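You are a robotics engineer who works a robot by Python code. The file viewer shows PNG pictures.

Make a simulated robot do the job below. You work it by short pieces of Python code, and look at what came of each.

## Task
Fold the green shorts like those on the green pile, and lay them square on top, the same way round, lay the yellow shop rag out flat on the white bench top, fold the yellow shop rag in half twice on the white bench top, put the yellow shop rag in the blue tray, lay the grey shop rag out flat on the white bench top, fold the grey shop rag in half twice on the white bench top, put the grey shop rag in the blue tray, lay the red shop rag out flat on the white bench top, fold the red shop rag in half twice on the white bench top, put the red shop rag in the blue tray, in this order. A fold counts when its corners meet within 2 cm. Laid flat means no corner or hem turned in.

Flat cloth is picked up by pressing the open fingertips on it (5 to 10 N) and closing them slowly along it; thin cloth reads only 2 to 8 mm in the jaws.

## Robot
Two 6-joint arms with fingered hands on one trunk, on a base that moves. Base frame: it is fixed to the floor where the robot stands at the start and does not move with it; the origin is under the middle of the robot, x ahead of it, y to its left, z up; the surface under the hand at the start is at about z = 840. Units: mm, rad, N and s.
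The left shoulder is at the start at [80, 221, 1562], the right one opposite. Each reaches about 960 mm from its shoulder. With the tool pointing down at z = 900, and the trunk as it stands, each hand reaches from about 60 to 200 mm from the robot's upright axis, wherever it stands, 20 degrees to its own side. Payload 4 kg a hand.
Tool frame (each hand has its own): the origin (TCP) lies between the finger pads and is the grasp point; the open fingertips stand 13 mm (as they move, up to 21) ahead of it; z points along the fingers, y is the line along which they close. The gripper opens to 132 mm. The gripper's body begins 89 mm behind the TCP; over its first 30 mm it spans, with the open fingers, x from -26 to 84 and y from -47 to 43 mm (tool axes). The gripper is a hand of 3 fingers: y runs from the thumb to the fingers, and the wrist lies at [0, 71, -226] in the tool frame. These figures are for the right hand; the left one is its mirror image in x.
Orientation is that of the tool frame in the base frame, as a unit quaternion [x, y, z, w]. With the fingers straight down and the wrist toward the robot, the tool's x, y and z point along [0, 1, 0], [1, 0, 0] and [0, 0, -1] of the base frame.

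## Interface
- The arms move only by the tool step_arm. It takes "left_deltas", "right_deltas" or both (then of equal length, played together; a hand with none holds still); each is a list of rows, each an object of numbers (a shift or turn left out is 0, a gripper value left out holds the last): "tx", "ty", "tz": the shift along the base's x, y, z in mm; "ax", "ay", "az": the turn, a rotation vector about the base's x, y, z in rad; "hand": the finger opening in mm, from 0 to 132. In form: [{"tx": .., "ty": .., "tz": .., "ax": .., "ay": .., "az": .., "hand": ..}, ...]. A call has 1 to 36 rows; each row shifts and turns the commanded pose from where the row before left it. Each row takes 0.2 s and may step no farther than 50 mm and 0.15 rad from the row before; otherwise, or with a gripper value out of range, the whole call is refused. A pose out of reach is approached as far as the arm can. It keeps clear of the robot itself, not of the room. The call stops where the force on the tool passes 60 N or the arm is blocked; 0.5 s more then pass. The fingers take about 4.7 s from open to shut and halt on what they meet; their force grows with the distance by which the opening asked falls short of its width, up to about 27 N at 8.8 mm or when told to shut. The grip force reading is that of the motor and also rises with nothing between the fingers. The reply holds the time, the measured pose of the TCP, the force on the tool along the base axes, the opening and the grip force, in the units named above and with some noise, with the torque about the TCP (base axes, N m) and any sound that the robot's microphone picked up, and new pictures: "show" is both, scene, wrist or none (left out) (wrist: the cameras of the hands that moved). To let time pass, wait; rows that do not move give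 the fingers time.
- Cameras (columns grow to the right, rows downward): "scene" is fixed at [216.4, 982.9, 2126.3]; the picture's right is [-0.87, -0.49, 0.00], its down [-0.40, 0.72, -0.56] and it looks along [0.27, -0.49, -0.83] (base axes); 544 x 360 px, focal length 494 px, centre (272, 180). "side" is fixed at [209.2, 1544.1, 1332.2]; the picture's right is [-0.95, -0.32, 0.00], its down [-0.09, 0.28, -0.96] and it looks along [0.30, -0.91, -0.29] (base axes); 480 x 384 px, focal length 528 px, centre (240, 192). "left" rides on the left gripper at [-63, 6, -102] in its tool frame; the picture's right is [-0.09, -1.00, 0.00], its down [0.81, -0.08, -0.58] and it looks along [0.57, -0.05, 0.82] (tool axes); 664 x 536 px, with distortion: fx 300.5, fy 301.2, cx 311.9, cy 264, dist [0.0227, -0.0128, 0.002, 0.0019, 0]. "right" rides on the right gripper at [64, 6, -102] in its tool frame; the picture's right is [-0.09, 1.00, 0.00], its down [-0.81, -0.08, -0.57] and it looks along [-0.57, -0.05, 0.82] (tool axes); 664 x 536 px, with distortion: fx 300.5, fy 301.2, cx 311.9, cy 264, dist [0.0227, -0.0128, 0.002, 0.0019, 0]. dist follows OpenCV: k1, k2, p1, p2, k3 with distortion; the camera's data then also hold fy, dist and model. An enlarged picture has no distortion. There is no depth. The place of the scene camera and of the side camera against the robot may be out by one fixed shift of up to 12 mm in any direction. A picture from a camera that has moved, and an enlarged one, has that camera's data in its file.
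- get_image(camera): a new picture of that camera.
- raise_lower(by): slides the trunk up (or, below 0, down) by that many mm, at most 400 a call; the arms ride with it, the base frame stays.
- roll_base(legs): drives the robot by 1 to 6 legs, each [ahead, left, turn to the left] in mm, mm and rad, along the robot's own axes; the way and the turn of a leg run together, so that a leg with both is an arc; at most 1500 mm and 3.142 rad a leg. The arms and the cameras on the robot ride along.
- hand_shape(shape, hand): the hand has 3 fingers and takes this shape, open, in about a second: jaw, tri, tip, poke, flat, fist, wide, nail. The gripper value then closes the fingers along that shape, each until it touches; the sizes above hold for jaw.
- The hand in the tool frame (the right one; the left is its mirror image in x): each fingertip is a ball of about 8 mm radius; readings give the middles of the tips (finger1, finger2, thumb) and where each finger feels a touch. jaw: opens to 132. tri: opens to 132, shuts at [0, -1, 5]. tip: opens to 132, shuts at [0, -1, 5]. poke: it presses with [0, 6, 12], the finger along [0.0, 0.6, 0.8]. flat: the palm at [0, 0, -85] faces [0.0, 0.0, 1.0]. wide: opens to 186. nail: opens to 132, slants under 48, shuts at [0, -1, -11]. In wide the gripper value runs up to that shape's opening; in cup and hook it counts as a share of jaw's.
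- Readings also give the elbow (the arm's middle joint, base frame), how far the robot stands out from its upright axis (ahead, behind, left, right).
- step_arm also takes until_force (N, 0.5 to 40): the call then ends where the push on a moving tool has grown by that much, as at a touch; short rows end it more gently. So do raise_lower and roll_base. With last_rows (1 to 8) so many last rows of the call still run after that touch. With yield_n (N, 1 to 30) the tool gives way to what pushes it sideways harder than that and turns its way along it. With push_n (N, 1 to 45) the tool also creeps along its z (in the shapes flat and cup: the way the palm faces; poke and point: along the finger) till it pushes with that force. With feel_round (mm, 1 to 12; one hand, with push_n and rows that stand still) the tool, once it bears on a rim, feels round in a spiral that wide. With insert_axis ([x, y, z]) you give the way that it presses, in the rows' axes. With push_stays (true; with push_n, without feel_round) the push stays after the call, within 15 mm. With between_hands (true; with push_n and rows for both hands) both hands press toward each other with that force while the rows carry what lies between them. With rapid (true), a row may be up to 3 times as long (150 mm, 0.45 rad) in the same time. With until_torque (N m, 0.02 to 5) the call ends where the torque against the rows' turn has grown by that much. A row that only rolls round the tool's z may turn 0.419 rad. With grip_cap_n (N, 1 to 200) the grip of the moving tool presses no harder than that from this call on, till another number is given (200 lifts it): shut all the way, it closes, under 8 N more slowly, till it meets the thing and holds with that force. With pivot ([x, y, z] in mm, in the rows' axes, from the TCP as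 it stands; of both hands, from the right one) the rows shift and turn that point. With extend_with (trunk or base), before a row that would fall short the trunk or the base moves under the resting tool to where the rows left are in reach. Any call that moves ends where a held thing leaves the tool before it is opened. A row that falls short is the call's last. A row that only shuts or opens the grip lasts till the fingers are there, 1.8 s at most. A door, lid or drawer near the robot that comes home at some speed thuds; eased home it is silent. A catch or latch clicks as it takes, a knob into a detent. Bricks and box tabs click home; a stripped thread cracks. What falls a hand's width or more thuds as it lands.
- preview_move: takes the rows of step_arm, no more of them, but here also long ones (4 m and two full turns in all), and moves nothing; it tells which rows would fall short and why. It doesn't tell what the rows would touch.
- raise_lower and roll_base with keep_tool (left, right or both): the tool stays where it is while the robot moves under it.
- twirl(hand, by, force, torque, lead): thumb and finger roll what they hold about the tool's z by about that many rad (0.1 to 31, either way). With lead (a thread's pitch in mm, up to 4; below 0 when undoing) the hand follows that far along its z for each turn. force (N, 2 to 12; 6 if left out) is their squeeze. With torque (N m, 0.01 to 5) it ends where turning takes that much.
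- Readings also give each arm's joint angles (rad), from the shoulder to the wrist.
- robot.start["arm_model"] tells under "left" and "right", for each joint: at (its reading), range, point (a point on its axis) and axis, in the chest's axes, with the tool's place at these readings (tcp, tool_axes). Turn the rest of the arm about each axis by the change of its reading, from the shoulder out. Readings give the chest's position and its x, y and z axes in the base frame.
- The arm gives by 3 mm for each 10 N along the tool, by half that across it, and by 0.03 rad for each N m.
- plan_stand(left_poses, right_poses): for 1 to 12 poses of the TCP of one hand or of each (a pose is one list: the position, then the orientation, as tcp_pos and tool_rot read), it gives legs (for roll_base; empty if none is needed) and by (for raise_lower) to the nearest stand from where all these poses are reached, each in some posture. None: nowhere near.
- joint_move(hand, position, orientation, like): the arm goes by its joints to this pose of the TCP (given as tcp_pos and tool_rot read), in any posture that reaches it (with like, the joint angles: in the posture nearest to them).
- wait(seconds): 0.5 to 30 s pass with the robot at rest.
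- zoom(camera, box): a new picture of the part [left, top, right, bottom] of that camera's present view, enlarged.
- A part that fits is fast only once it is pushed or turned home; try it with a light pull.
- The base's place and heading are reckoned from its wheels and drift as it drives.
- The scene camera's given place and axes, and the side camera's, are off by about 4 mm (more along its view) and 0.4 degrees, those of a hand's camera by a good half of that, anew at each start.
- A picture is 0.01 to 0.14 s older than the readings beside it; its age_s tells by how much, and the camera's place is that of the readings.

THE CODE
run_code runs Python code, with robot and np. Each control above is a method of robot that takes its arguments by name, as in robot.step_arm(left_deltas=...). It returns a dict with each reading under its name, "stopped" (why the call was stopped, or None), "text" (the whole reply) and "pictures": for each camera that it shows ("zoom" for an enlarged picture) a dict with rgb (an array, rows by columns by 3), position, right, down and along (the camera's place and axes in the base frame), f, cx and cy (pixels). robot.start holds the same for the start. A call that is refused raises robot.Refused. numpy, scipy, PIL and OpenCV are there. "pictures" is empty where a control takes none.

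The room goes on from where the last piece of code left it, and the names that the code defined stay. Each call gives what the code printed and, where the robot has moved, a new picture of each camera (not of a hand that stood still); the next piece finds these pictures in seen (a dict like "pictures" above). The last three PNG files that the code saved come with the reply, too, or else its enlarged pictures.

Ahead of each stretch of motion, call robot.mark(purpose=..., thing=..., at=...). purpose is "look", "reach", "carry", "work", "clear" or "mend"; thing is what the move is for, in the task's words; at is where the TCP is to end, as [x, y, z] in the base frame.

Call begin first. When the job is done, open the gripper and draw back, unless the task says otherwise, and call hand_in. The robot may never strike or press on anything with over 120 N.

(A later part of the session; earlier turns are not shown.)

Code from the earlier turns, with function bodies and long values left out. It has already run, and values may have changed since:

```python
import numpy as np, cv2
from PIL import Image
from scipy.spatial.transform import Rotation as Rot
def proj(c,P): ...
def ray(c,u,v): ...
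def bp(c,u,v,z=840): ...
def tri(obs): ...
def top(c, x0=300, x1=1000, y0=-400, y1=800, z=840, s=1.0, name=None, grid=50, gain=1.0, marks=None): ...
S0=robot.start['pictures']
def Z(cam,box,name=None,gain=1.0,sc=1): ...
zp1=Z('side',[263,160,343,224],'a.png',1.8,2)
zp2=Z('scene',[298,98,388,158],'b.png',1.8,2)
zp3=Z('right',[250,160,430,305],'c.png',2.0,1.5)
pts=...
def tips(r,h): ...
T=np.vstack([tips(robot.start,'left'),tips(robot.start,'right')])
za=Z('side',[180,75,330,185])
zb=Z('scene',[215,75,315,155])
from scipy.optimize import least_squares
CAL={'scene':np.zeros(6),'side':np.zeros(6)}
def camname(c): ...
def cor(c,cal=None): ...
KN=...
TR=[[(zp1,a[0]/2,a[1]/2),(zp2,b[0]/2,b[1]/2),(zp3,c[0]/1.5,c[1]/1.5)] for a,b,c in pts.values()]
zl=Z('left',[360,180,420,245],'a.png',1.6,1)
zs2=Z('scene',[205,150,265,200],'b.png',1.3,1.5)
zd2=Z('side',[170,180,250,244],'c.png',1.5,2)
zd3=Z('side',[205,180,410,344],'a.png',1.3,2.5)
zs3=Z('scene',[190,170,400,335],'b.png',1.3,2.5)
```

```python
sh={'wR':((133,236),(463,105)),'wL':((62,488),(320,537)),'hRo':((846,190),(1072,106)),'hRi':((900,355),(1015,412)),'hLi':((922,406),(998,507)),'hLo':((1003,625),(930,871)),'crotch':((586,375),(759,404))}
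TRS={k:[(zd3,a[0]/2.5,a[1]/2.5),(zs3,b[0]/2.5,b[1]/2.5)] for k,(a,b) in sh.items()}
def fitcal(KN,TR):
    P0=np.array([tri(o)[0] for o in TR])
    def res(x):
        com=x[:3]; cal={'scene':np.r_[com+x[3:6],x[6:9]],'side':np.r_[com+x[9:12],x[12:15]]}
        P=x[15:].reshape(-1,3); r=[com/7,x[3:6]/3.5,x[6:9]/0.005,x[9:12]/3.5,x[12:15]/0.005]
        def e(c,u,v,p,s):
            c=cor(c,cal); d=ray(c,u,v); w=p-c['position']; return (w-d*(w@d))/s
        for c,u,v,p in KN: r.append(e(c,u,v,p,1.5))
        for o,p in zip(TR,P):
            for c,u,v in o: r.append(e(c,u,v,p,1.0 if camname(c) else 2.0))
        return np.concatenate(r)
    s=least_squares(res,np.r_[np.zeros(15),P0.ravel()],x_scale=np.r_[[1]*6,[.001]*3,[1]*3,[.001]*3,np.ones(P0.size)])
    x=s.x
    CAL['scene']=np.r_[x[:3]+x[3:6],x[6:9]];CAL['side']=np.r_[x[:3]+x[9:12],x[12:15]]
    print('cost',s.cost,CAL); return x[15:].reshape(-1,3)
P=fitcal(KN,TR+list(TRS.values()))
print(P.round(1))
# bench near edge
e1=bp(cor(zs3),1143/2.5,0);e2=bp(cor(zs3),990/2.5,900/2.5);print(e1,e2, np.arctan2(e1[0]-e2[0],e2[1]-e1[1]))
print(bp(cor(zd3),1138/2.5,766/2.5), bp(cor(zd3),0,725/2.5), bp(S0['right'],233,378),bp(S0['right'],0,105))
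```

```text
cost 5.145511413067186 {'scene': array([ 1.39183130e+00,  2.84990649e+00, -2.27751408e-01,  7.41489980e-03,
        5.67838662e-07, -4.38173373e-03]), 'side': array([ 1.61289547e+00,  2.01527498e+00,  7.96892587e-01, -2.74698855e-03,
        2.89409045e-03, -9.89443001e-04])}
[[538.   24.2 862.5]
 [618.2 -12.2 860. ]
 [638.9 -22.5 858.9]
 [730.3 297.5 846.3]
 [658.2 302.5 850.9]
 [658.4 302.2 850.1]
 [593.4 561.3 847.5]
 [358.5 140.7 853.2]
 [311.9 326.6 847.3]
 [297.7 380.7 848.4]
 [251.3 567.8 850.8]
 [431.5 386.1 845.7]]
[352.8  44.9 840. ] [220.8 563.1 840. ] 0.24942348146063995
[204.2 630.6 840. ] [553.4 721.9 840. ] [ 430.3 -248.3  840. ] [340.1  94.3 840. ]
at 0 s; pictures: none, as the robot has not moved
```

```python
TH=0.2518
RT=Rot.from_rotvec([0,0,TH]).as_matrix()
def W(u,v,z=840): return RT@np.array([u,v,z],float)
def U(p): return np.round(np.asarray(p,float)@RT,1)
AM=robot.start['arm_model']
JI=[0,1,3,4,5,6]
def rotm(a,t):
    K=np.array([[0,-a[2],a[1]],[a[2],0,-a[0]],[-a[1],a[0],0]]); return np.eye(3)+np.sin(t)*K+(1-np.cos(t))*K@K
MD={}
for h in AM:
    m=AM[h]; MD[h]=dict(at=np.array(m['at'])[JI],rng=np.array(m['range'])[JI],pt=np.array(m['point'])[JI],ax=np.array([np.array(a)/np.linalg.norm(a) for a in np.array(m['axis'])[JI]]),tcp=np.array(m['tcp']),R=np.array(m['tool_axes']).T)
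def fk(h,q):
    m=MD[h];R=np.eye(3);t=np.zeros(3);pts=[];axs=[]
    for i in range(6):
        p=R@m['pt'][i]+t;a=R@m['ax'][i];pts.append(p);axs.append(a)
        Ri=rotm(a,q[i]-m['at'][i]);R=Ri@R;t=Ri@(t-p)+p
    return R@m['tcp']+t,R@m['R'],np.array(pts),np.array(axs)
def ik(h,p,R,q0,n=40,lim=True):
    q=np.array(q0,float);rg=MD[h]['rng']
    for it in range(n):
        pc,Rc,pts,axs=fk(h,q)
        e=np.r_[(p-pc)/300,Rot.from_matrix(R@Rc.T).as_rotvec()]
        if np.linalg.norm(e)<1e-3: break
        J=np.vstack([np.cross(axs,pc-pts).T/300,axs.T])
        dq=J.T@np.linalg.solve(J@J.T+1e-3*np.eye(6),e)
        dq*=min(1,0.5/np.abs(dq).max()); q=q+dq
        if lim: q=np.clip(q,rg[:,0],rg[:,1])
    return q,np.linalg.norm(e)
for h in MD:
    p,R,pts,axs=fk(h,MD[h]['at'])
    print(h,np.linalg.norm(pts[2]-pts[1]),np.linalg.norm(pts[4]-pts[2]),R.T@(pts[4]-p),R.T@axs[5])
    p,R,pts,axs=fk(h,np.zeros(6)); print(p.round(),R.round(2),pts.round(),axs.round(2))
print(U(P))
```

```text
left 376.914672041299 344.12016796462257 [-3.5270000e-02  7.0685130e+01 -2.2559904e+02] [ 1.35798666e-05  6.42744805e-01 -7.66039454e-01]
[ 169.  220. -934.] [[ 0.    0.76  0.65]
 [ 1.   -0.    0.  ]
 [ 0.    0.65 -0.76]] [[  74.  220.  104.]
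 [  74.  220.    1.]
 [ 114.  220. -374.]
 [  76.  220. -484.]
 [  77.  220. -716.]
 [  77.  220. -786.]] [[-0. -0.  1.]
 [-0. -1. -0.]
 [-0. -1. -0.]
 [-0. -0.  1.]
 [-0. -1. -0.]
 [-0. -0.  1.]]
right 376.8661566126627 344.10943026891897 [-7.960000e-02  7.070330e+01 -2.255217e+02] [-1.14202039e-05 -6.42786174e-01  7.66057574e-01]
[ 169. -221. -935.] [[-0.    0.76  0.65]
 [ 1.   -0.    0.  ]
 [ 0.    0.65 -0.76]] [[  74. -222.  104.]
 [  75. -222.    0.]
 [ 114. -222. -375.]
 [  76. -222. -484.]
 [  77. -221. -717.]
 [  77. -221. -787.]] [[ 0.  0. -1.]
 [-0. -1. -0.]
 [-0. -1. -0.]
 [ 0.  0. -1.]
 [-0. -1. -0.]
 [ 0.  0. -1.]]
[[ 527.  -110.6  862.5]
 [ 595.6 -165.8  860. ]
 [ 613.2 -181.   858.9]
 [ 781.4  106.2  846.3]
 [ 712.8  129.   850.9]
 [ 713.   128.6  850.1]
 [ 714.5  395.8  847.5]
 [ 382.3   47.   853.2]
 [ 383.5  238.6  847.3]
 [ 383.2  294.5  848.4]
 [ 384.8  487.3  850.8]
 [ 514.1  266.4  845.7]]
at 0 s; pictures: none, as the robot has not moved
```

```python
SH={'left':np.array([74.4,219.8,0.6]),'right':np.array([74.4,-221.6,0.2])}
L1,L2=376.9,344.1
_p,_R,_pts,_=fk('left',np.zeros(6))
A1=np.arctan2((_pts[2]-_pts[1])[0],-(_pts[2]-_pts[1])[2]);A2=np.arctan2((_pts[4]-_pts[2])[0],-(_pts[4]-_pts[2])[2])
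R0=np.array([[0,.76604,.64279],[1,0,0],[0,.64279,-.76604]])
WO=np.array([0,70.7,-225.6])
def Rz(t): c,s=np.cos(t),np.sin(t);return np.array([[c,-s,0],[s,c,0],[0,0,1]])
def Ry(t): c,s=np.cos(t),np.sin(t);return np.array([[c,0,s],[0,1,0],[-s,0,c]])
def Rx(t): c,s=np.cos(t),np.sin(t);return np.array([[1,0,0],[0,c,-s],[0,s,c]])
RG=MD['left']['rng']
def aik(h,p,R,flip=False):
    w=p+R@WO;d=w-SH[h];yaw=np.arctan2(d[1],d[0]);r=np.hypot(d[0],d[1]);D=np.hypot(r,d[2])
    c=(D*D-L1*L1-L2*L2)/(2*L1*L2)
    over=D-(L1+L2)
    e=np.arccos(np.clip(c,-1,1))
    a=np.arctan2(r,-d[2])-np.arctan2(L2*np.sin(e),L1+L2*np.cos(e))
    q1=a-A1;q3=e+A1-A2
    Rf=Rz(yaw)@Ry(-(q1+q3));M=Rf.T@R@R0.T
    # M=Rz(a)Ry(b)Rz(c), b=-q5
    b=np.arccos(np.clip(M[2,2],-1,1));a4=np.arctan2(M[1,2],M[0,2]);c6=np.arctan2(M[2,1],-M[2,0])
    if flip: b=-b;a4=(a4+2*np.pi)%(2*np.pi)-np.pi;c6=(c6+2*np.pi)%(2*np.pi)-np.pi
    s=1 if h=='left' else -1
    q=np.array([s*yaw,q1,q3,s*a4,-b,s*c6])
    el=SH[h]+Rz(yaw)@np.array([L1*np.sin(a),0,-L1*np.cos(a)])
    mar=np.minimum(q-RG[:,0],RG[:,1]-q); mar[2]=min(mar[2],-over/100)
    return q,mar,el,w
def caps(h,p,R,el,w):
    s=1 if h=='right' else -1
    return [(SH[h],el,62),(el,w,55),(w,p+R@np.array([0,0,-135]),48),(p+R@np.array([0,0,-120]),p+R@np.array([s*55,6,-108]),34),(p+R@np.array([0,0,-100]),p+R@np.array([0,0,-10]),28)]
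def segd(a,b,c,d):
    u=b-a;v=d-c;w=a-c;A=u@u;B=u@v;C=v@v;D=u@w;E=v@w;den=A*C-B*B
    s=np.clip((B*E-C*D)/den,0,1) if den>1e-6 else 0
    t=np.clip((B*s+E)/C,0,1);s=np.clip((B*t-D)/A,0,1)
    return np.linalg.norm(w+s*u-t*v)
def clear(cl,cr): return min(segd(a,b,c,d)-r1-r2 for a,b,r1 in cl for c,d,r2 in cr)
for h in MD:
    p,R,_,_=fk(h,MD[h]['at']);print(aik(h,p,R)[0].round(3),MD[h]['at'])
def ori(psi,tilt=(0,0,0)):
    # bench axes: tool y at angle psi from +u, z down, then turned by rotvec tilt
    y=np.array([np.cos(psi),np.sin(psi),0]);z=np.array([0,0,-1.]);return Rot.from_rotvec(tilt).as_matrix()@np.stack([np.cross(y,z),y,z],1)
Z('side',[0,100,480,384],'a.png',1.8,2.2);Z('scene',[330,130,544,360],'b.png',2.0,2);Z('scene',[90,270,370,360],'c.png',2.0,2)
sc=cor(S0['scene'])
for px in [(417,237),(394,292),(450,315),(487,335),(375,290),(400,228),(450,228)]: print(px,bp(sc,*px,z=300),bp(sc,*px,z=250))
```

```text
[ 0.     0.641  0.987 -0.    -1.82  -0.   ] [ 0.00000e+00  6.40540e-01  9.88030e-01  5.20000e-04 -1.82422e+00
  0.00000e+00]
[-0.439  0.741  0.652  0.308 -2.019  0.483] [-0.44     0.74159  0.65083  0.3098  -2.02161  0.4845 ]
(417, 237) [ 149.5 -111.   300. ] [ 147.6 -141.   250. ]
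(394, 292) [146.5 156.5 300. ] [144.5 133.8 250. ]
(450, 315) [-69.9 140.1 300. ] [-77.8 116.9 250. ]
(487, 335) [-211.5  147.1  300. ] [-223.2  124.2  250. ]
(375, 290) [213.6 184.2 300. ] [213.5 162.3 250. ]
(400, 228) [ 225.6 -116.7  300. ] [ 225.8 -146.9  250. ]
(450, 228) [  43.6 -216.7  300. ] [  38.9 -249.6  250. ]
at 0 s; pictures: a.png, b.png, c.png
```

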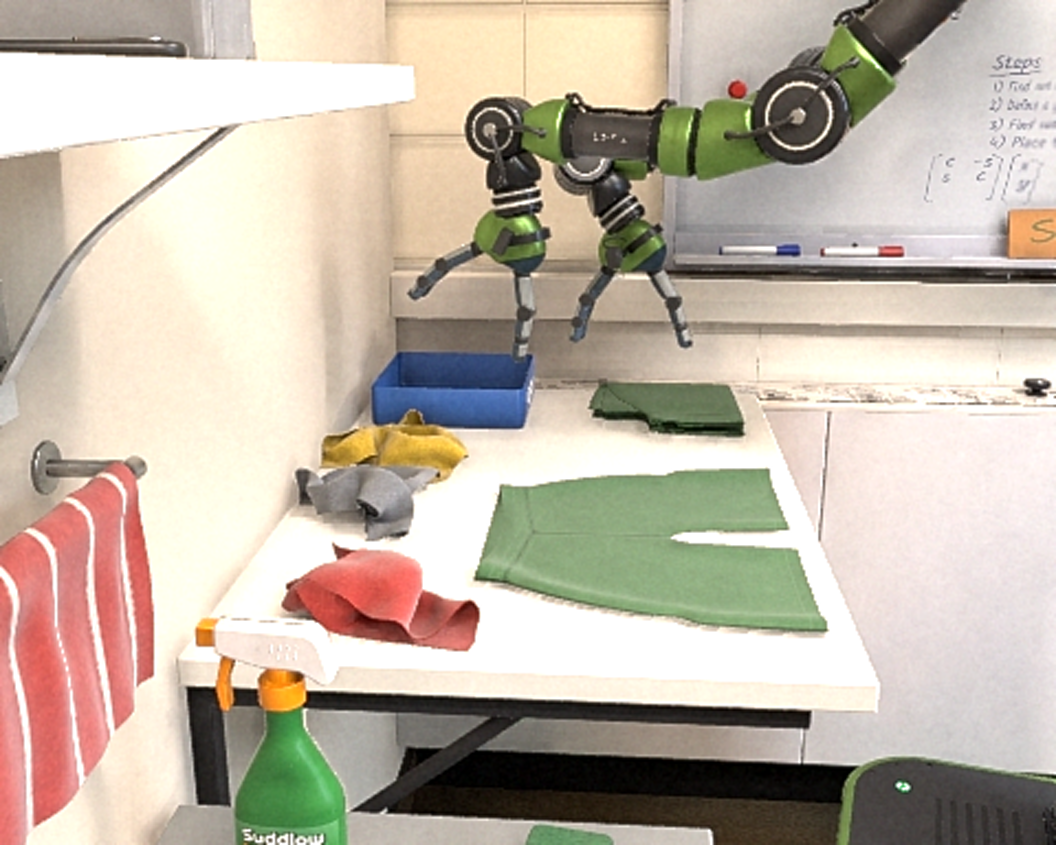

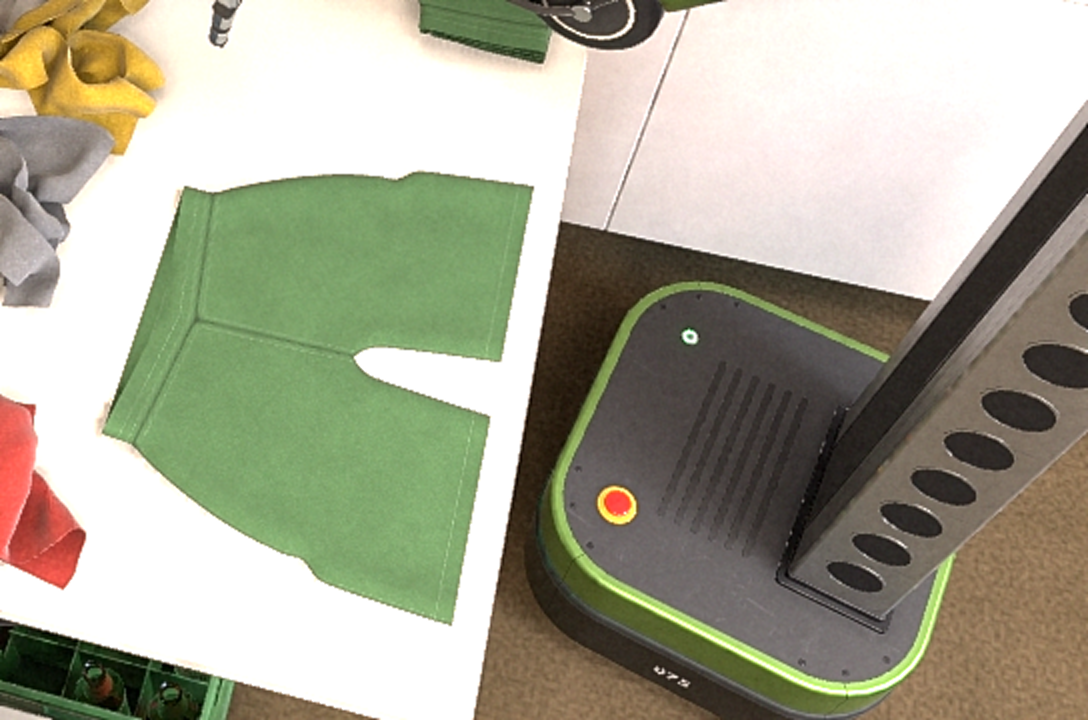

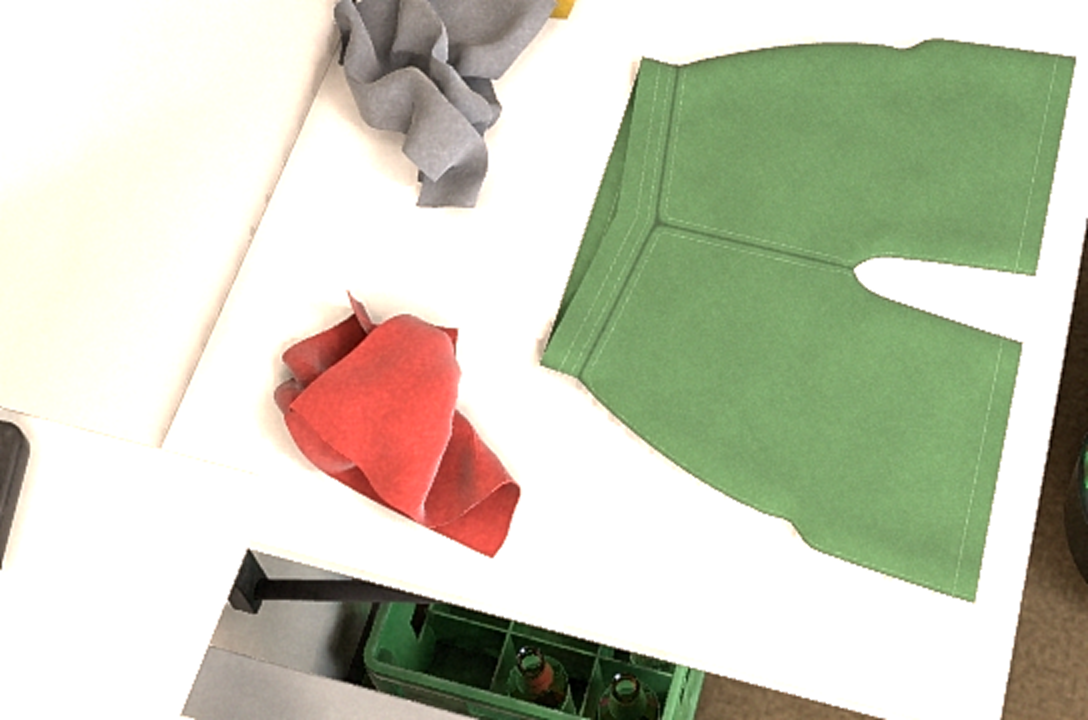

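```python
sd=cor(S0['side'])
print('shelf',U(tri([(sc,157,298),(sd,187.5,30)])[0]))
print('crate',[U(bp(sc,271,347,z=z)) for z in(200,300,350)])
print('back edge',U(bp(sc,133,287)),U(bp(sc,175,195)),U(bp(sd,82,299)))
print('wall right',U(bp(sc,237,53,z=830)))
for px in [(225,116),(283,125),(216,103),(233,62)]: print('tray',U(bp(sc,*px,z=840)),U(bp(sc,*px,z=920)))
def chest(b):  # b=(u,v,heading in bench axes,z)
    return np.array([b[0],b[1],b[3]]),Rz(b[2])
def evalp(b,poses):
    c,Rc=chest(b);out={};cs={}
    for h,(p,R) in poses.items():
        pl=Rc.T@(np.array(p,float)-c);Rl=Rc.T@R
        q,mar,el,w=aik(h,pl,Rl);out[h]=(q,mar.min(),el[2]+c[2]);cs[h]=caps(h,pl,Rl,el,w)
    cl=clear(cs['left'],cs['right']) if len(cs)==2 else 999
    return out,cl
def score(b,seq,verbose=False):
    s=9
    for poses in seq:
        o,cl=evalp(b,poses)
        for h,(q,m,ez) in o.items(): s=min(s,m,(ez-930)/200)
        s=min(s,cl/200)
        if verbose: print({h:(v[0].round(2).tolist(),round(v[1],2),round(v[2])) for h,v in o.items()},round(cl))
    return s
from scipy.optimize import differential_evolution
def foldseq(near,far,tl=0.5,pn=None,pf=None):
    seq=[]
    for t in np.linspace(0,np.pi,6):
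        d={}
        for h,u,r,ps in((near,400,208,pn),(far,697,122,pf)):
            psi=ps if ps is not None else (np.pi/2 if h=='left' else -np.pi/2)
            d[h]=((u,266-r*np.cos(t),858+0.7*r*np.sin(t)),ori(psi,(-tl*max(0,t/np.pi*2-1),0,0)))
        seq.append(d)
    return seq
for near,far in(('left','right'),('right','left')):
    seq=foldseq(near,far)
    r=differential_evolution(lambda b:-score(b,seq),[(-50,170),(0,450),(-0.9,0.9),(1150,1580)],seed=0,maxiter=25,popsize=10,polish=False)
    print(near,far,r.x.round(2),-r.fun);score(r.x,seq,True)
```

```text
shelf [ 717.7  667.7 1333.5]
crate [array([594.4, 408.1, 200. ]), array([587.3, 433.7, 300. ]), array([583.7, 446.4, 350. ])]
back edge [954.  509.9 840. ] [947.6 203.3 840. ] [953.3 560.7 840. ]
wall right [ 948.1 -456.2  830. ]
tray [ 894.6 -137.6  840. ] [867.4 -73.  920. ]
tray [ 693.2 -147.8  840. ] [678.5 -82.6 920. ]
tray [ 942.8 -186.6  840. ] [ 912.6 -119.   920. ]
tray [ 944.9 -395.9  840. ] [ 914.5 -315.3  920. ]
left right [1.52310e+02 1.49900e+02 7.40000e-01 1.57885e+03] 0.037176965444579935
{'left': ([-1.34, 0.15, 1.14, 0.7, -0.97, 1.86], np.float64(0.53), 1215), 'right': ([0.63, -0.05, 1.38, 0.72, -1.31, 1.49], np.float64(0.69), 1203)} 23
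{'left': ([-1.26, 0.03, 1.54, 0.63, -1.25, 1.98], np.float64(0.61), 1206), 'right': ([0.56, -0.08, 1.56, 0.7, -1.39, 1.65], np.float64(0.62), 1202)} 7
{'left': ([-1.0, -0.08, 1.82, 0.67, -1.53, 1.87], np.float64(0.47), 1203), 'right': ([0.39, -0.05, 1.62, 0.67, -1.35, 1.84], np.float64(0.66), 1203)} 52
{'left': ([-0.56, -0.1, 1.81, 0.81, -1.79, 1.55], np.float64(0.21), 1203), 'right': ([0.16, 0.06, 1.51, 0.52, -1.26, 2.06], np.float64(0.75), 1208)} 135
{'left': ([-0.19, 0.06, 1.42, 0.89, -1.96, 1.17], np.float64(0.05), 1207), 'right': ([-0.03, 0.27, 1.16, 0.31, -1.16, 2.25], np.float64(0.75), 1229)} 169
{'left': ([-0.05, 0.41, 0.54, 0.84, -1.85, 0.71], np.float64(0.1), 1251), 'right': ([-0.13, 0.61, 0.42, 0.16, -0.89, 2.34], np.float64(0.04), 1295)} 174
right left [ 1.37540e+02  4.36680e+02 -6.30000e-01  1.57937e+03] 0.037304294977892664
{'right': ([-0.03, 0.12, 1.18, 0.57, -1.71, 0.93], np.float64(0.3), 1212), 'left': ([-0.14, 0.57, 0.48, 0.81, -0.7, 1.79], np.float64(0.07), 1285)} 178
{'right': ([-0.12, -0.0, 1.58, 0.63, -1.89, 1.17], np.float64(0.11), 1205), 'left': ([-0.11, 0.37, 0.98, 0.63, -0.94, 2.03], np.float64(0.52), 1245)} 172
{'right': ([-0.38, -0.11, 1.84, 0.71, -1.85, 1.49], np.float64(0.15), 1203), 'left': ([-0.01, 0.22, 1.29, 0.61, -1.13, 2.05], np.float64(0.88), 1223)} 152
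{'right': ([-0.83, -0.11, 1.87, 0.58, -1.61, 1.84], np.float64(0.4), 1203), 'left': ([0.19, 0.08, 1.44, 0.76, -1.23, 1.85], np.float64(0.78), 1209)} 82
{'right': ([-1.21, 0.04, 1.56, 0.34, -1.38, 2.13], np.float64(0.62), 1207), 'left': ([0.44, 0.03, 1.35, 1.03, -1.3, 1.5], np.float64(0.7), 1206)} 11
{'right': ([-1.37, 0.27, 1.0, 0.16, -1.13, 2.26], np.float64(0.5), 1228), 'left': ([0.59, 0.12, 0.97, 1.25, -1.37, 1.13], np.float64(0.51), 1213)} 7
at 0 s; pictures: none, as the robot has not moved
```

```python
def caps(h,p,R,el,w):
    s=1 if h=='right' else -1
    m=el+(w-el)*0.42
    e=np.array([1e-3,0,0])
    return [(SH[h],el,48),(el,el+e,68),(el,m,52),(m,w,40),(w,w+e,52),(w,p+R@np.array([0,0,-135]),48),(p+R@np.array([0,0,-120]),p+R@np.array([s*55,6,-108]),32),(p+R@np.array([0,0,-100]),p+R@np.array([0,0,-10]),28)]
def clear(cl,cr):
    a=np.array([c[0] for c in cl])[:,None];b=np.array([c[1] for c in cl])[:,None];r1=np.array([c[2] for c in cl])[:,None]
    c_=np.array([c[0] for c in cr])[None];d=np.array([c[1] for c in cr])[None];r2=np.array([c[2] for c in cr])[None]
    u=b-a;v=d-c_;w=a-c_
    A=(u*u).sum(-1);B=(u*v).sum(-1);C=(v*v).sum(-1);D=(u*w).sum(-1);E=(v*w).sum(-1);den=A*C-B*B
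    s=np.clip((B*E-C*D)/np.maximum(den,1e-12),0,1);t=np.clip((B*s+E)/C,0,1);s=np.clip((B*t-D)/A,0,1)
    return float((np.linalg.norm(w+s[...,None]*u-t[...,None]*v,axis=-1)-r1-r2).min())
for near,far,hs in(('left','right',(0,0.3,0.5,0.7)),('right','left',(0,-0.25,-0.45,-0.65))):
  for hd in hs:
    sg=1 if near=='left' else -1
    def f(x):
        return -score([x[0],x[1],hd,x[2]],foldseq(near,far,0.5,sg*(np.pi/2+x[3]),-sg*(np.pi/2+x[4])))
    r=differential_evolution(f,[(50,230),(0,470),(1350,1565),(-.3,.3),(-.3,.3)],seed=0,maxiter=20,popsize=8,polish=False)
    print(near,hd,r.x.round(2),round(-r.fun,3))
```

```text
left 0 [2.11700e+02 2.77350e+02 1.56433e+03 1.20000e-01 2.20000e-01] -0.068
left 0.3 [2.09680e+02 2.16000e+02 1.56387e+03 2.70000e-01 3.00000e-02] 0.037
left 0.5 [1.93620e+02 1.75700e+02 1.56473e+03 2.80000e-01 5.00000e-02] 0.082
left 0.7 [1.77890e+02 1.32170e+02 1.56393e+03 2.90000e-01 1.40000e-01] 0.107
right 0 [ 2.28500e+02  3.47750e+02  1.56431e+03  6.00000e-02 -1.00000e-01] 0.018
right -0.25 [2.20900e+02 4.27640e+02 1.56295e+03 2.40000e-01 1.80000e-01] 0.054
right -0.45 [2.0229e+02 4.5840e+02 1.5626e+03 2.7000e-01 3.0000e-02] 0.092
right -0.65 [ 1.65490e+02  4.69550e+02  1.56331e+03  2.90000e-01 -2.00000e-01] 0.044
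at 0 s; pictures: none, as the robot has not moved
```

```python
from scipy.interpolate import PchipInterpolator, CubicSpline
from scipy.spatial.transform import Slerp
LAST=dict(robot.start)
ODO=np.zeros(3)   # true(bench axes) = Rz(ODO[2])*told + ODO[:2]
def toB(p): return Rz(ODO[2])@(RT.T@np.asarray(p,float))+np.r_[ODO[:2],0]
def RtoB(R): return Rz(ODO[2])@RT.T@R
def vecW(d): return RT@Rz(-ODO[2])@np.asarray(d,float)
def toW(p): return vecW(np.asarray(p,float)-np.r_[ODO[:2],0])
def pose(h,r=None):
    r=r or LAST
    return toB(r[h+'_tcp_pos']),RtoB(Rot.from_quat(r[h+'_tool_rot']).as_matrix())
def base(r=None):
    r=r or LAST; c=toB(r['chest position']);X=RtoB(np.array(r['chest axes']).T)[:,0]
    return np.array([c[0],c[1],np.arctan2(X[1],X[0]),c[2]])
def psi_of(R): return np.arctan2(R[1,1],R[0,1])
def show(r=None):
    r=r or LAST
    print('t',r['time'],'stopped',r['stopped'],'base',base(r).round(2))
    for h in('left','right'):
        p,R=pose(h,r);print(h,p.round(1),'psi',round(psi_of(R),2),'z',R[:,2].round(2),'F',(RT.T@np.array(r[h+'_wrist_force'])).round(1),'open',r[h+'_opening'],'grip',r[h+'_gripper_force'],'q',np.round(np.array(r[h+'_joint angles'])[JI],2))
    known=('time','left_','right_','trunk travel','robot x','stands out','chest ')
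    for l in r['text'].split('\n'):
        if not l.startswith(known) or 'touch' in l: print('  |',l)
def upd(r):
    global LAST
    LAST=r;return r
HAND={'left':132,'right':132}
def mkpath(h,wps,knots=None,start=None):
    p0,R0_=start or pose(h)
    ps=[p0];Rs=[R0_];os_=[HAND[h]]
    for w in wps:
        ps.append(np.array(w[0],float) if w[0] is not None else ps[-1]);Rs.append(w[1] if len(w)>1 and w[1] is not None else Rs[-1]);os_.append(w[2] if len(w)>2 and w[2] is not None else os_[-1])
    return np.array(ps),Rot.from_matrix(np.array(Rs)),np.array(os_,float)
def plan(L=None,R=None,step=35,rstep=0.11,ease=True,minrows=1,lin=False,start=None,ostep=6.0):
    P_={h:mkpath(h,w,start=(start or {}).get(h)) for h,w in(('left',L),('right',R)) if w}
    n=max(len(v[0]) for v in P_.values())
    def seg(v): return np.maximum.reduce([np.linalg.norm(np.diff(v[0],axis=0),axis=1)/step,(v[1][1:]*v[1][:-1].inv()).magnitude()/rstep,np.abs(np.diff(v[2]))/ostep,np.full(len(v[0])-1,1e-2)])
    same=all(len(v[0])==n for v in P_.values())
    ds={h:seg(v) for h,v in P_.items()}
    if same:
        d=np.maximum.reduce(list(ds.values()));ds={h:d for h in ds}
    tot=max(d.sum() for d in ds.values())
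    N=max(minrows,int(np.ceil(tot+(2 if ease and tot>2 else 0))))
    while True:
        wt=np.ones(N)
        if ease and N>=5: wt[0]=wt[-1]=0.35;wt[1]=wt[-2]=0.7
        s=np.r_[0,np.cumsum(wt)/wt.sum()];s[-1]=1
        out={};ok=True
        for h,v in P_.items():
            k=np.r_[0,np.cumsum(ds[h])/ds[h].sum()];k[-1]=1
            pp=np.stack([np.interp(s,k,v[0][:,i]) for i in range(3)],1) if lin else PchipInterpolator(k,v[0])(s)
            RR=Slerp(k,v[1])(s);oo=np.interp(s,k,v[2])
            if np.linalg.norm(np.diff(pp,axis=0),axis=1).max()>49 or (RR[1:]*RR[:-1].inv()).magnitude().max()>0.147: ok=False
            out[h]=(pp,RR,oo)
        if ok: return out
        N+=1
def rows_of(pl):
    kw={}
    for h,(pp,RR,oo) in pl.items():
        rows=[];last=oo[0]
        for i in range(1,len(pp)):
            d=vecW(pp[i]-pp[i-1]);a=vecW((RR[i]*RR[i-1].inv()).as_rotvec())
            row=dict(tx=d[0],ty=d[1],tz=d[2],ax=a[0],ay=a[1],az=a[2]);row={k:round(float(x),4) for k,x in row.items()}
            if abs(oo[i]-last)>1e-6 and (abs(oo[i]-last)>=3.2 and abs(oo[-1]-oo[i])>=3.2 or abs(oo[i]-oo[-1])<1e-6): row['hand']=round(float(oo[i]),1);last=oo[i]
            rows.append(row)
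        kw[h+'_deltas']=rows
    return kw
def check(pl,b=None,prev=True):
    b=base() if b is None else b
    N=len(next(iter(pl.values()))[0]);mm={h:(9,0,0) for h in pl};mc=(999,0)
    for i in range(N):
        poses={h:((pl[h][0][i],pl[h][1][i].as_matrix()) if h in pl else pose(h)) for h in('left','right')}
        o,cl=evalp(b,poses)
        for h in pl:
            q=o[h][0];m=np.minimum(q-RG[:,0],RG[:,1]-q)
            if o[h][1]<mm[h][0]: mm[h]=(round(float(o[h][1]),2),i,int(m.argmin()))
        if cl<mc[0]: mc=(round(cl),i)
    print('rows',N-1,'margin(row,joint)',mm,'clear',mc)
    if prev:
        kw=rows_of(pl)
        print(robot.preview_move(**{k:v[:36] for k,v in kw.items()})['text'][:900])
def run(pl,quiet=False,**opt):
    kw=rows_of(pl);N=len(next(iter(kw.values())))
    nch=int(np.ceil(N/36));sz=int(np.ceil(N/nch))
    for i in range(0,N,sz):
        r=upd(robot.step_arm(**{k:v[i:i+sz] for k,v in kw.items()},**opt))
        if r['stopped']: break
    for h in pl: HAND[h]=float(pl[h][2][-1])
    if not quiet: show()
    return r
def mark(purpose,thing,p): robot.mark(purpose=purpose,thing=thing,at=[round(float(x),1) for x in toW(p)])
def rel2(b,p): return np.array([b[0],b[1],0])+Rz(b[2])@np.array(p,float)
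def drive_leg(u,v,hd):
    b=base();d=Rz(-b[2])@np.array([u-b[0],v-b[1],0]);t=hd-b[2]
    return d[:2],t
show()
B1=np.array([194,176,0.5,1562]);b0=base()
pl=plan(L=[(rel2(b0,(270,40,1000)),ori(np.pi/2-0.5+b0[2]),50)],R=[(rel2(b0,(480,-150,1000)),ori(-np.pi/2-0.5+b0[2]),50)],step=45,rstep=0.14)
check(pl)
for ps in (0,0.15,0.28): print(ps,score(B1,foldseq('left','right',0.5,np.pi/2+ps,-np.pi/2),ps==0.15))
```

```text
t 0.0 stopped None base [ 5.630e+00 -2.100e-01 -2.500e-01  1.562e+03]
left [ 760.7   32.9 1031.3] psi -0.25 z [ 0.46 -0.12 -0.88] F [0. 0. 0.] open 131.8 grip 0.1 q [ 0.    0.64  0.99  0.   -1.82  0.  ]
right [ 558.  -101.8  985.4] psi -0.25 z [-0.  0. -1.] F [0. 0. 0.] open 131.8 grip 0.0 q [-0.44  0.74  0.65  0.31 -2.02  0.48]
rows 17 margin(row,joint) {'left': (-0.11, 8, 4), 'right': (-0.03, 3, 4)} clear (26, 5)
left hand would fall short: row 4, 5, 6, 7, 8, 9, 10, 11, 12, 13, 14, 15, 17 (row 4: joint 5 at its end (1 is at the shoulder); short by 7.0 mm and 0.017 rad; another posture of the arm reaches the last pose; with extend_with the robot looks for a place from which the rows are in reach)
right hand would fall short: row 2, 3, 4 (row 2: joint 5 at its end (1 is at the shoulder); short by 11.0 mm and 0.087 rad; another posture of the arm reaches the last pose; with extend_with the robot looks for a place from which the rows are in reach)
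left fingertips at the last pose, as now bent (base frame): [[320.0, 100.0, 996.0], [299.0, 111.0, 996.0], [238.0, -25.0, 997.0]]
right fingertips at the last pose, as now bent (base frame): [[459.0, -220.0, 997.0], [438.0, -209.0, 997.0], [520.0, -84.0, 998.0]]
0 -0.04051958333755845
{'left': ([-1.37, -0.01, 1.38, 0.49, -0.81, 2.35], np.float64(0.5), 1187), 'right': ([0.33, -0.08, 1.46, 0.71, -1.32, 1.57], np.float64(0.69), 1185)} 30
{'left': ([-1.29, -0.13, 1.76, 0.45, -1.08, 2.41], np.float64(0.58), 1186), 'right': ([0.26, -0.1, 1.63, 0.69, -1.39, 1.72], np.float64(0.62), 1185)} 16
{'left': ([-1.01, -0.3, 2.06, 0.55, -1.33, 2.22], np.float64(0.5), 1193), 'right': ([0.1, -0.06, 1.68, 0.65, -1.35, 1.91], np.float64(0.65), 1186)} 64
{'left': ([-0.42, -0.39, 2.11, 0.8, -1.63, 1.74], np.float64(0.38), 1201), 'right': ([-0.12, 0.07, 1.55, 0.5, -1.28, 2.13], np.float64(0.73), 1191)} 150
{'left': ([0.11, -0.25, 1.78, 0.92, -1.95, 1.3], np.float64(0.05), 1190), 'right': ([-0.31, 0.28, 1.19, 0.29, -1.2, 2.31], np.float64(0.69), 1213)} 175
{'left': ([0.29, -0.02, 1.19, 0.9, -1.99, 0.97], np.float64(0.02), 1187), 'right': ([-0.4, 0.59, 0.53, 0.15, -0.97, 2.39], np.float64(0.09), 1272)} 180
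0.15 0.018136396653752218
0.28 0.07487681254527279
at 0 s; pictures: scene, side
```

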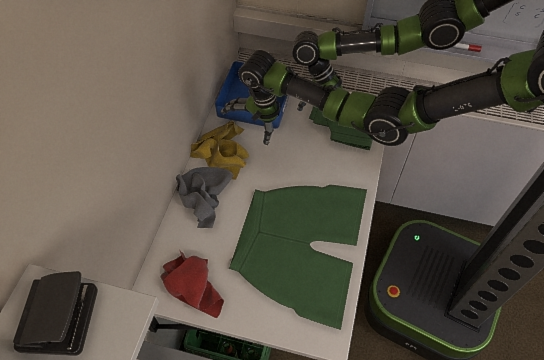

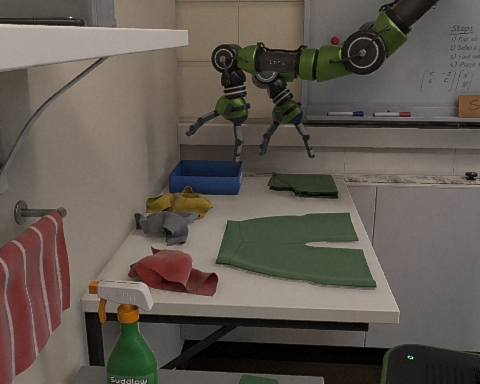

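```python
def afk(h,q):
    s=1 if h=='left' else -1
    yaw=s*q[0];a=q[1]+A1;a2=q[1]+q[2]+A2
    w=SH[h]+Rz(yaw)@np.array([L1*np.sin(a)+L2*np.sin(a2),0,-L1*np.cos(a)-L2*np.cos(a2)])
    R=Rz(yaw)@Ry(-(q[1]+q[2]))@Rz(s*q[3])@Ry(-q[4])@Rz(s*q[5])@R0
    return w-R@WO,R
def qof(h,p,R,b=None):
    c,Rc=chest(base() if b is None else b);return aik(h,Rc.T@(np.array(p,float)-c),Rc.T@R)[0]
def jwps(h,p,R,o=None,n=6,start=None,o0=None):
    p0,R0_=start or pose(h);c,Rc=chest(base());q0=qof(h,p0,R0_);q1=qof(h,p,R);out=[];o0=HAND[h] if o0 is None else o0
    for t in np.linspace(0,1,n+1)[1:]:
        pp,RR=afk(h,q0+(q1-q0)*t);out.append((c+Rc@pp,Rc@RR,None if o is None else o0+(o-o0)*t))
    out[-1]=(np.array(p,float),R,o)
    return out
L=jwps('left',rel2(b0,(260,20,960)),ori(np.pi/2-0.25+b0[2]),50)
R=jwps('right',rel2(b0,(490,-160,960)),ori(-np.pi/2-0.5+b0[2]),50)
for a,b in zip(L,R): print(a[0].round(),a[1][:,2].round(2),b[0].round(),b[1][:,2].round(2))
pl=plan(L,R,step=45,rstep=0.14);check(pl)
```

```text
[707. -11. 996.] [ 0.51 -0.08 -0.86] [ 563. -149.  961.] [ 0.07 -0.09 -0.99]
[636. -42. 967.] [ 0.51 -0.04 -0.86] [ 554. -193.  946.] [ 0.09 -0.16 -0.98]
[553. -60. 947.] [ 0.46 -0.   -0.89] [ 533. -230.  937.] [ 0.07 -0.2  -0.98]
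[460. -66. 937.] [ 0.36  0.02 -0.93] [ 504. -257.  936.] [ 0.03 -0.19 -0.98]
[362. -61. 941.] [ 0.2   0.02 -0.98] [ 472. -272.  943.] [-0.   -0.12 -0.99]
[262. -46. 960.] [ 0.  0. -1.] [ 440. -277.  960.] [ 0.  0. -1.]
rows 18 margin(row,joint) {'left': (0.21, 0, 4), 'right': (0.02, 0, 4)} clear (-5, 6)
every row is in reach
left fingertips at the last pose, as now bent (base frame): [[294.0, 89.0, 957.0], [271.0, 95.0, 957.0], [245.0, -52.0, 957.0]]
right fingertips at the last pose, as now bent (base frame): [[469.0, -231.0, 956.0], [448.0, -219.0, 956.0], [529.0, -94.0, 957.0]]
at 0 s; pictures: scene, side
```

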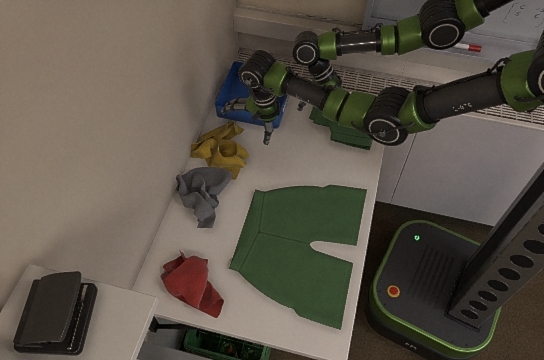

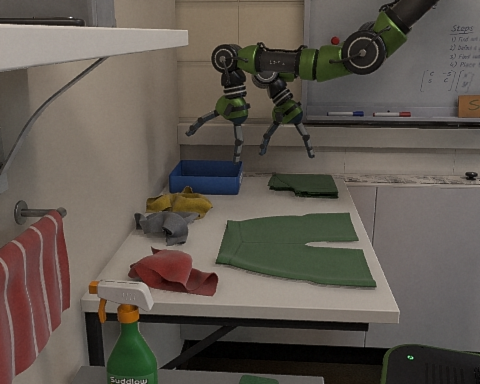

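```python
L=jwps('left',rel2(b0,(265,70,970)),ori(np.pi/2-0.05+b0[2]),50)
R=jwps('right',rel2(b0,(490,-160,975)),ori(-np.pi/2-0.5+b0[2]),50)
pl=plan(L,R,step=45,rstep=0.14);check(pl,prev=False)
B1=np.array([182,165,0.55,1562])
print(score(B1,foldseq('left','right',0.35,np.pi/2+0.2,-np.pi/2),True))
mark('reach','green shorts',(400,70,850))
r=run(pl)
```

```text
rows 18 margin(row,joint) {'left': (0.21, 0, 4), 'right': (0.02, 0, 4)} clear (19, 5)
{'left': ([-1.35, 0.0, 1.37, 0.49, -0.82, 2.33], np.float64(0.52), 1188), 'right': ([0.38, -0.07, 1.45, 0.71, -1.31, 1.58], np.float64(0.69), 1185)} 31
{'left': ([-1.27, -0.11, 1.74, 0.46, -1.09, 2.39], np.float64(0.6), 1186), 'right': ([0.31, -0.09, 1.62, 0.69, -1.38, 1.73], np.float64(0.62), 1185)} 16
{'left': ([-0.99, -0.27, 2.03, 0.56, -1.34, 2.2], np.float64(0.53), 1191), 'right': ([0.15, -0.05, 1.66, 0.65, -1.35, 1.91], np.float64(0.65), 1186)} 64
{'left': ([-0.46, -0.34, 2.08, 0.76, -1.63, 1.77], np.float64(0.38), 1196), 'right': ([-0.06, 0.07, 1.54, 0.53, -1.27, 2.11], np.float64(0.74), 1191)} 150
{'left': ([0.0, -0.22, 1.78, 0.87, -1.87, 1.37], np.float64(0.14), 1188), 'right': ([-0.22, 0.25, 1.24, 0.38, -1.16, 2.25], np.float64(0.75), 1209)} 177
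{'left': ([0.17, -0.03, 1.29, 0.86, -1.87, 1.07], np.float64(0.14), 1187), 'right': ([-0.3, 0.45, 0.78, 0.27, -0.98, 2.3], np.float64(0.29), 1242)} 183
0.08215162159789394
t 4.8 stopped None base [ 1.650e+00 -4.200e-01 -2.500e-01  1.562e+03]
left [278.3   1.3 971.3] psi 1.27 z [-0.01  0.   -1.  ] F [-0.6  1.8 -4.9] open 51.3 grip 0.1 q [-0.39 -0.47  2.11  0.66 -1.41  1.89]
right [ 438. -278.  976.] psi -2.32 z [ 0.  0. -1.] F [-3.   0.3  0.5] open 50.1 grip 0.0 q [ 0.   -0.01  1.74  0.61 -1.38  2.06]
  | left joints allow a turn about the tool's z of: [0.873, -0.873]
  | right joints allow a turn about the tool's z of: [0.698, -1.047]
at 5 s; pictures: scene, right, left, side
```

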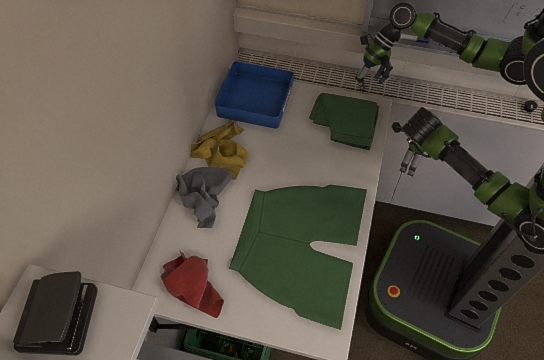

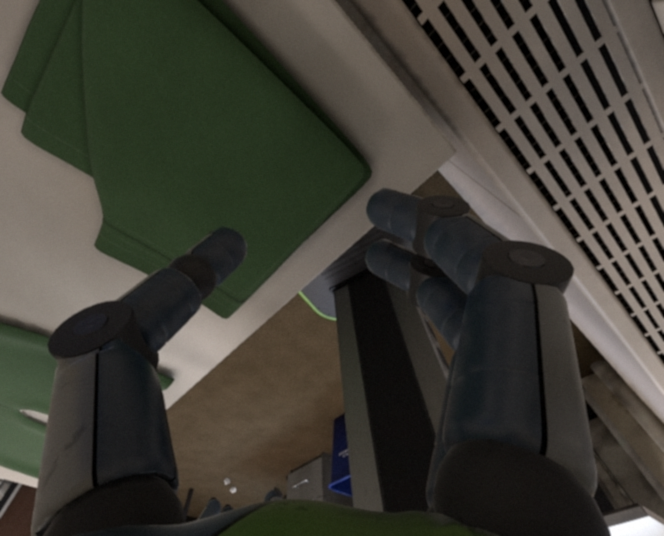

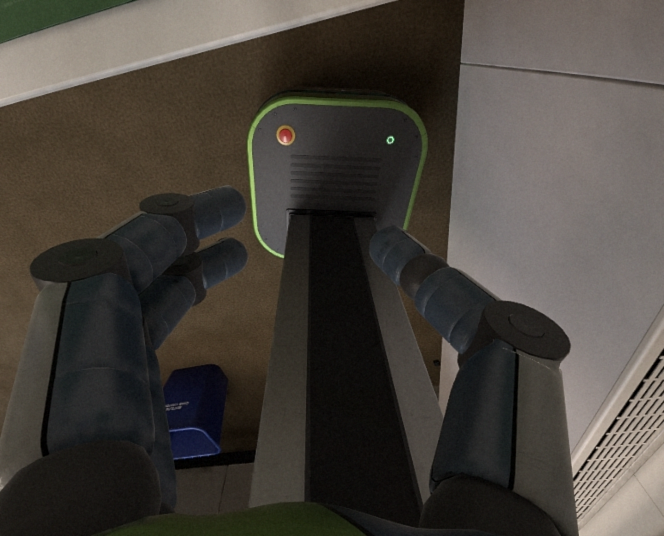

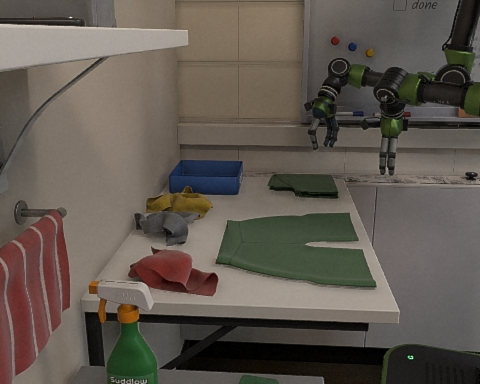

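```python
print(LAST['left_fingertips'],LAST['right_fingertips'],LAST['stands out'])
def cB(c):
    d=dict(cor(c))
    if camname(c):
        d['position']=RT.T@d['position']
        for k in('right','down','along'): d[k]=RT.T@d[k]
    else:
        d['position']=toB(d['position'])
        for k in('right','down','along'): d[k]=RtoB(np.eye(3))@d[k]
    return d
def ZB(cam,box,name=None,gain=1.0,sc=1): return cB(Z(cam,box,name,gain,sc))
def zbox(cam,u0,u1,v0,v1,z0=840,z1=None):
    c=cB(S0[cam]) if cam in('scene','side') else cB(robot.get_image(camera=cam)['pictures'][cam])
    pts=np.array([[u,v,z] for u in(u0,u1) for v in(v0,v1) for z in(z0,z1 or z0)],float);q=proj(c,pts)
    H,W_=c['rgb'].shape[:2]
    lo=np.maximum(q.min(0),0);hi=np.minimum(q.max(0),[W_,H])
    return [int(lo[0]),int(lo[1]),int(np.ceil(hi[0])),int(np.ceil(hi[1]))]
def view(cam,u0,u1,v0,v1,z=845,s=2,name='a.png',gain=1.3,grid=50,marks=None):
    c=ZB(cam,zbox(cam,u0,u1,v0,v1,z))
    top(c,u0,u1,v0,v1,z=z,s=s,name=name,gain=gain,grid=grid,marks=marks);return c
PILE0=view('scene',340,680,-360,-60,z=862,s=3,name='a.png',gain=1.7)
PILE0r=cB(seen['right']);top(PILE0r,340,680,-360,-60,z=862,s=3,name='b.png',gain=1.9)
ALL0=view('scene',330,1000,-380,600,z=845,s=1.3,name='c.png')
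```

```text
[[-11.3, 33.1, 5.3], [12.0, 33.1, 4.7], [0.1, -33.1, 3.5]] [[11.9, 33.6, 5.0], [-11.9, 33.5, 4.5], [-0.1, -34.1, 3.9]] [570.0, 290.0, 340.0, 290.0]
at 5 s; pictures: a.png, b.png, c.png
```

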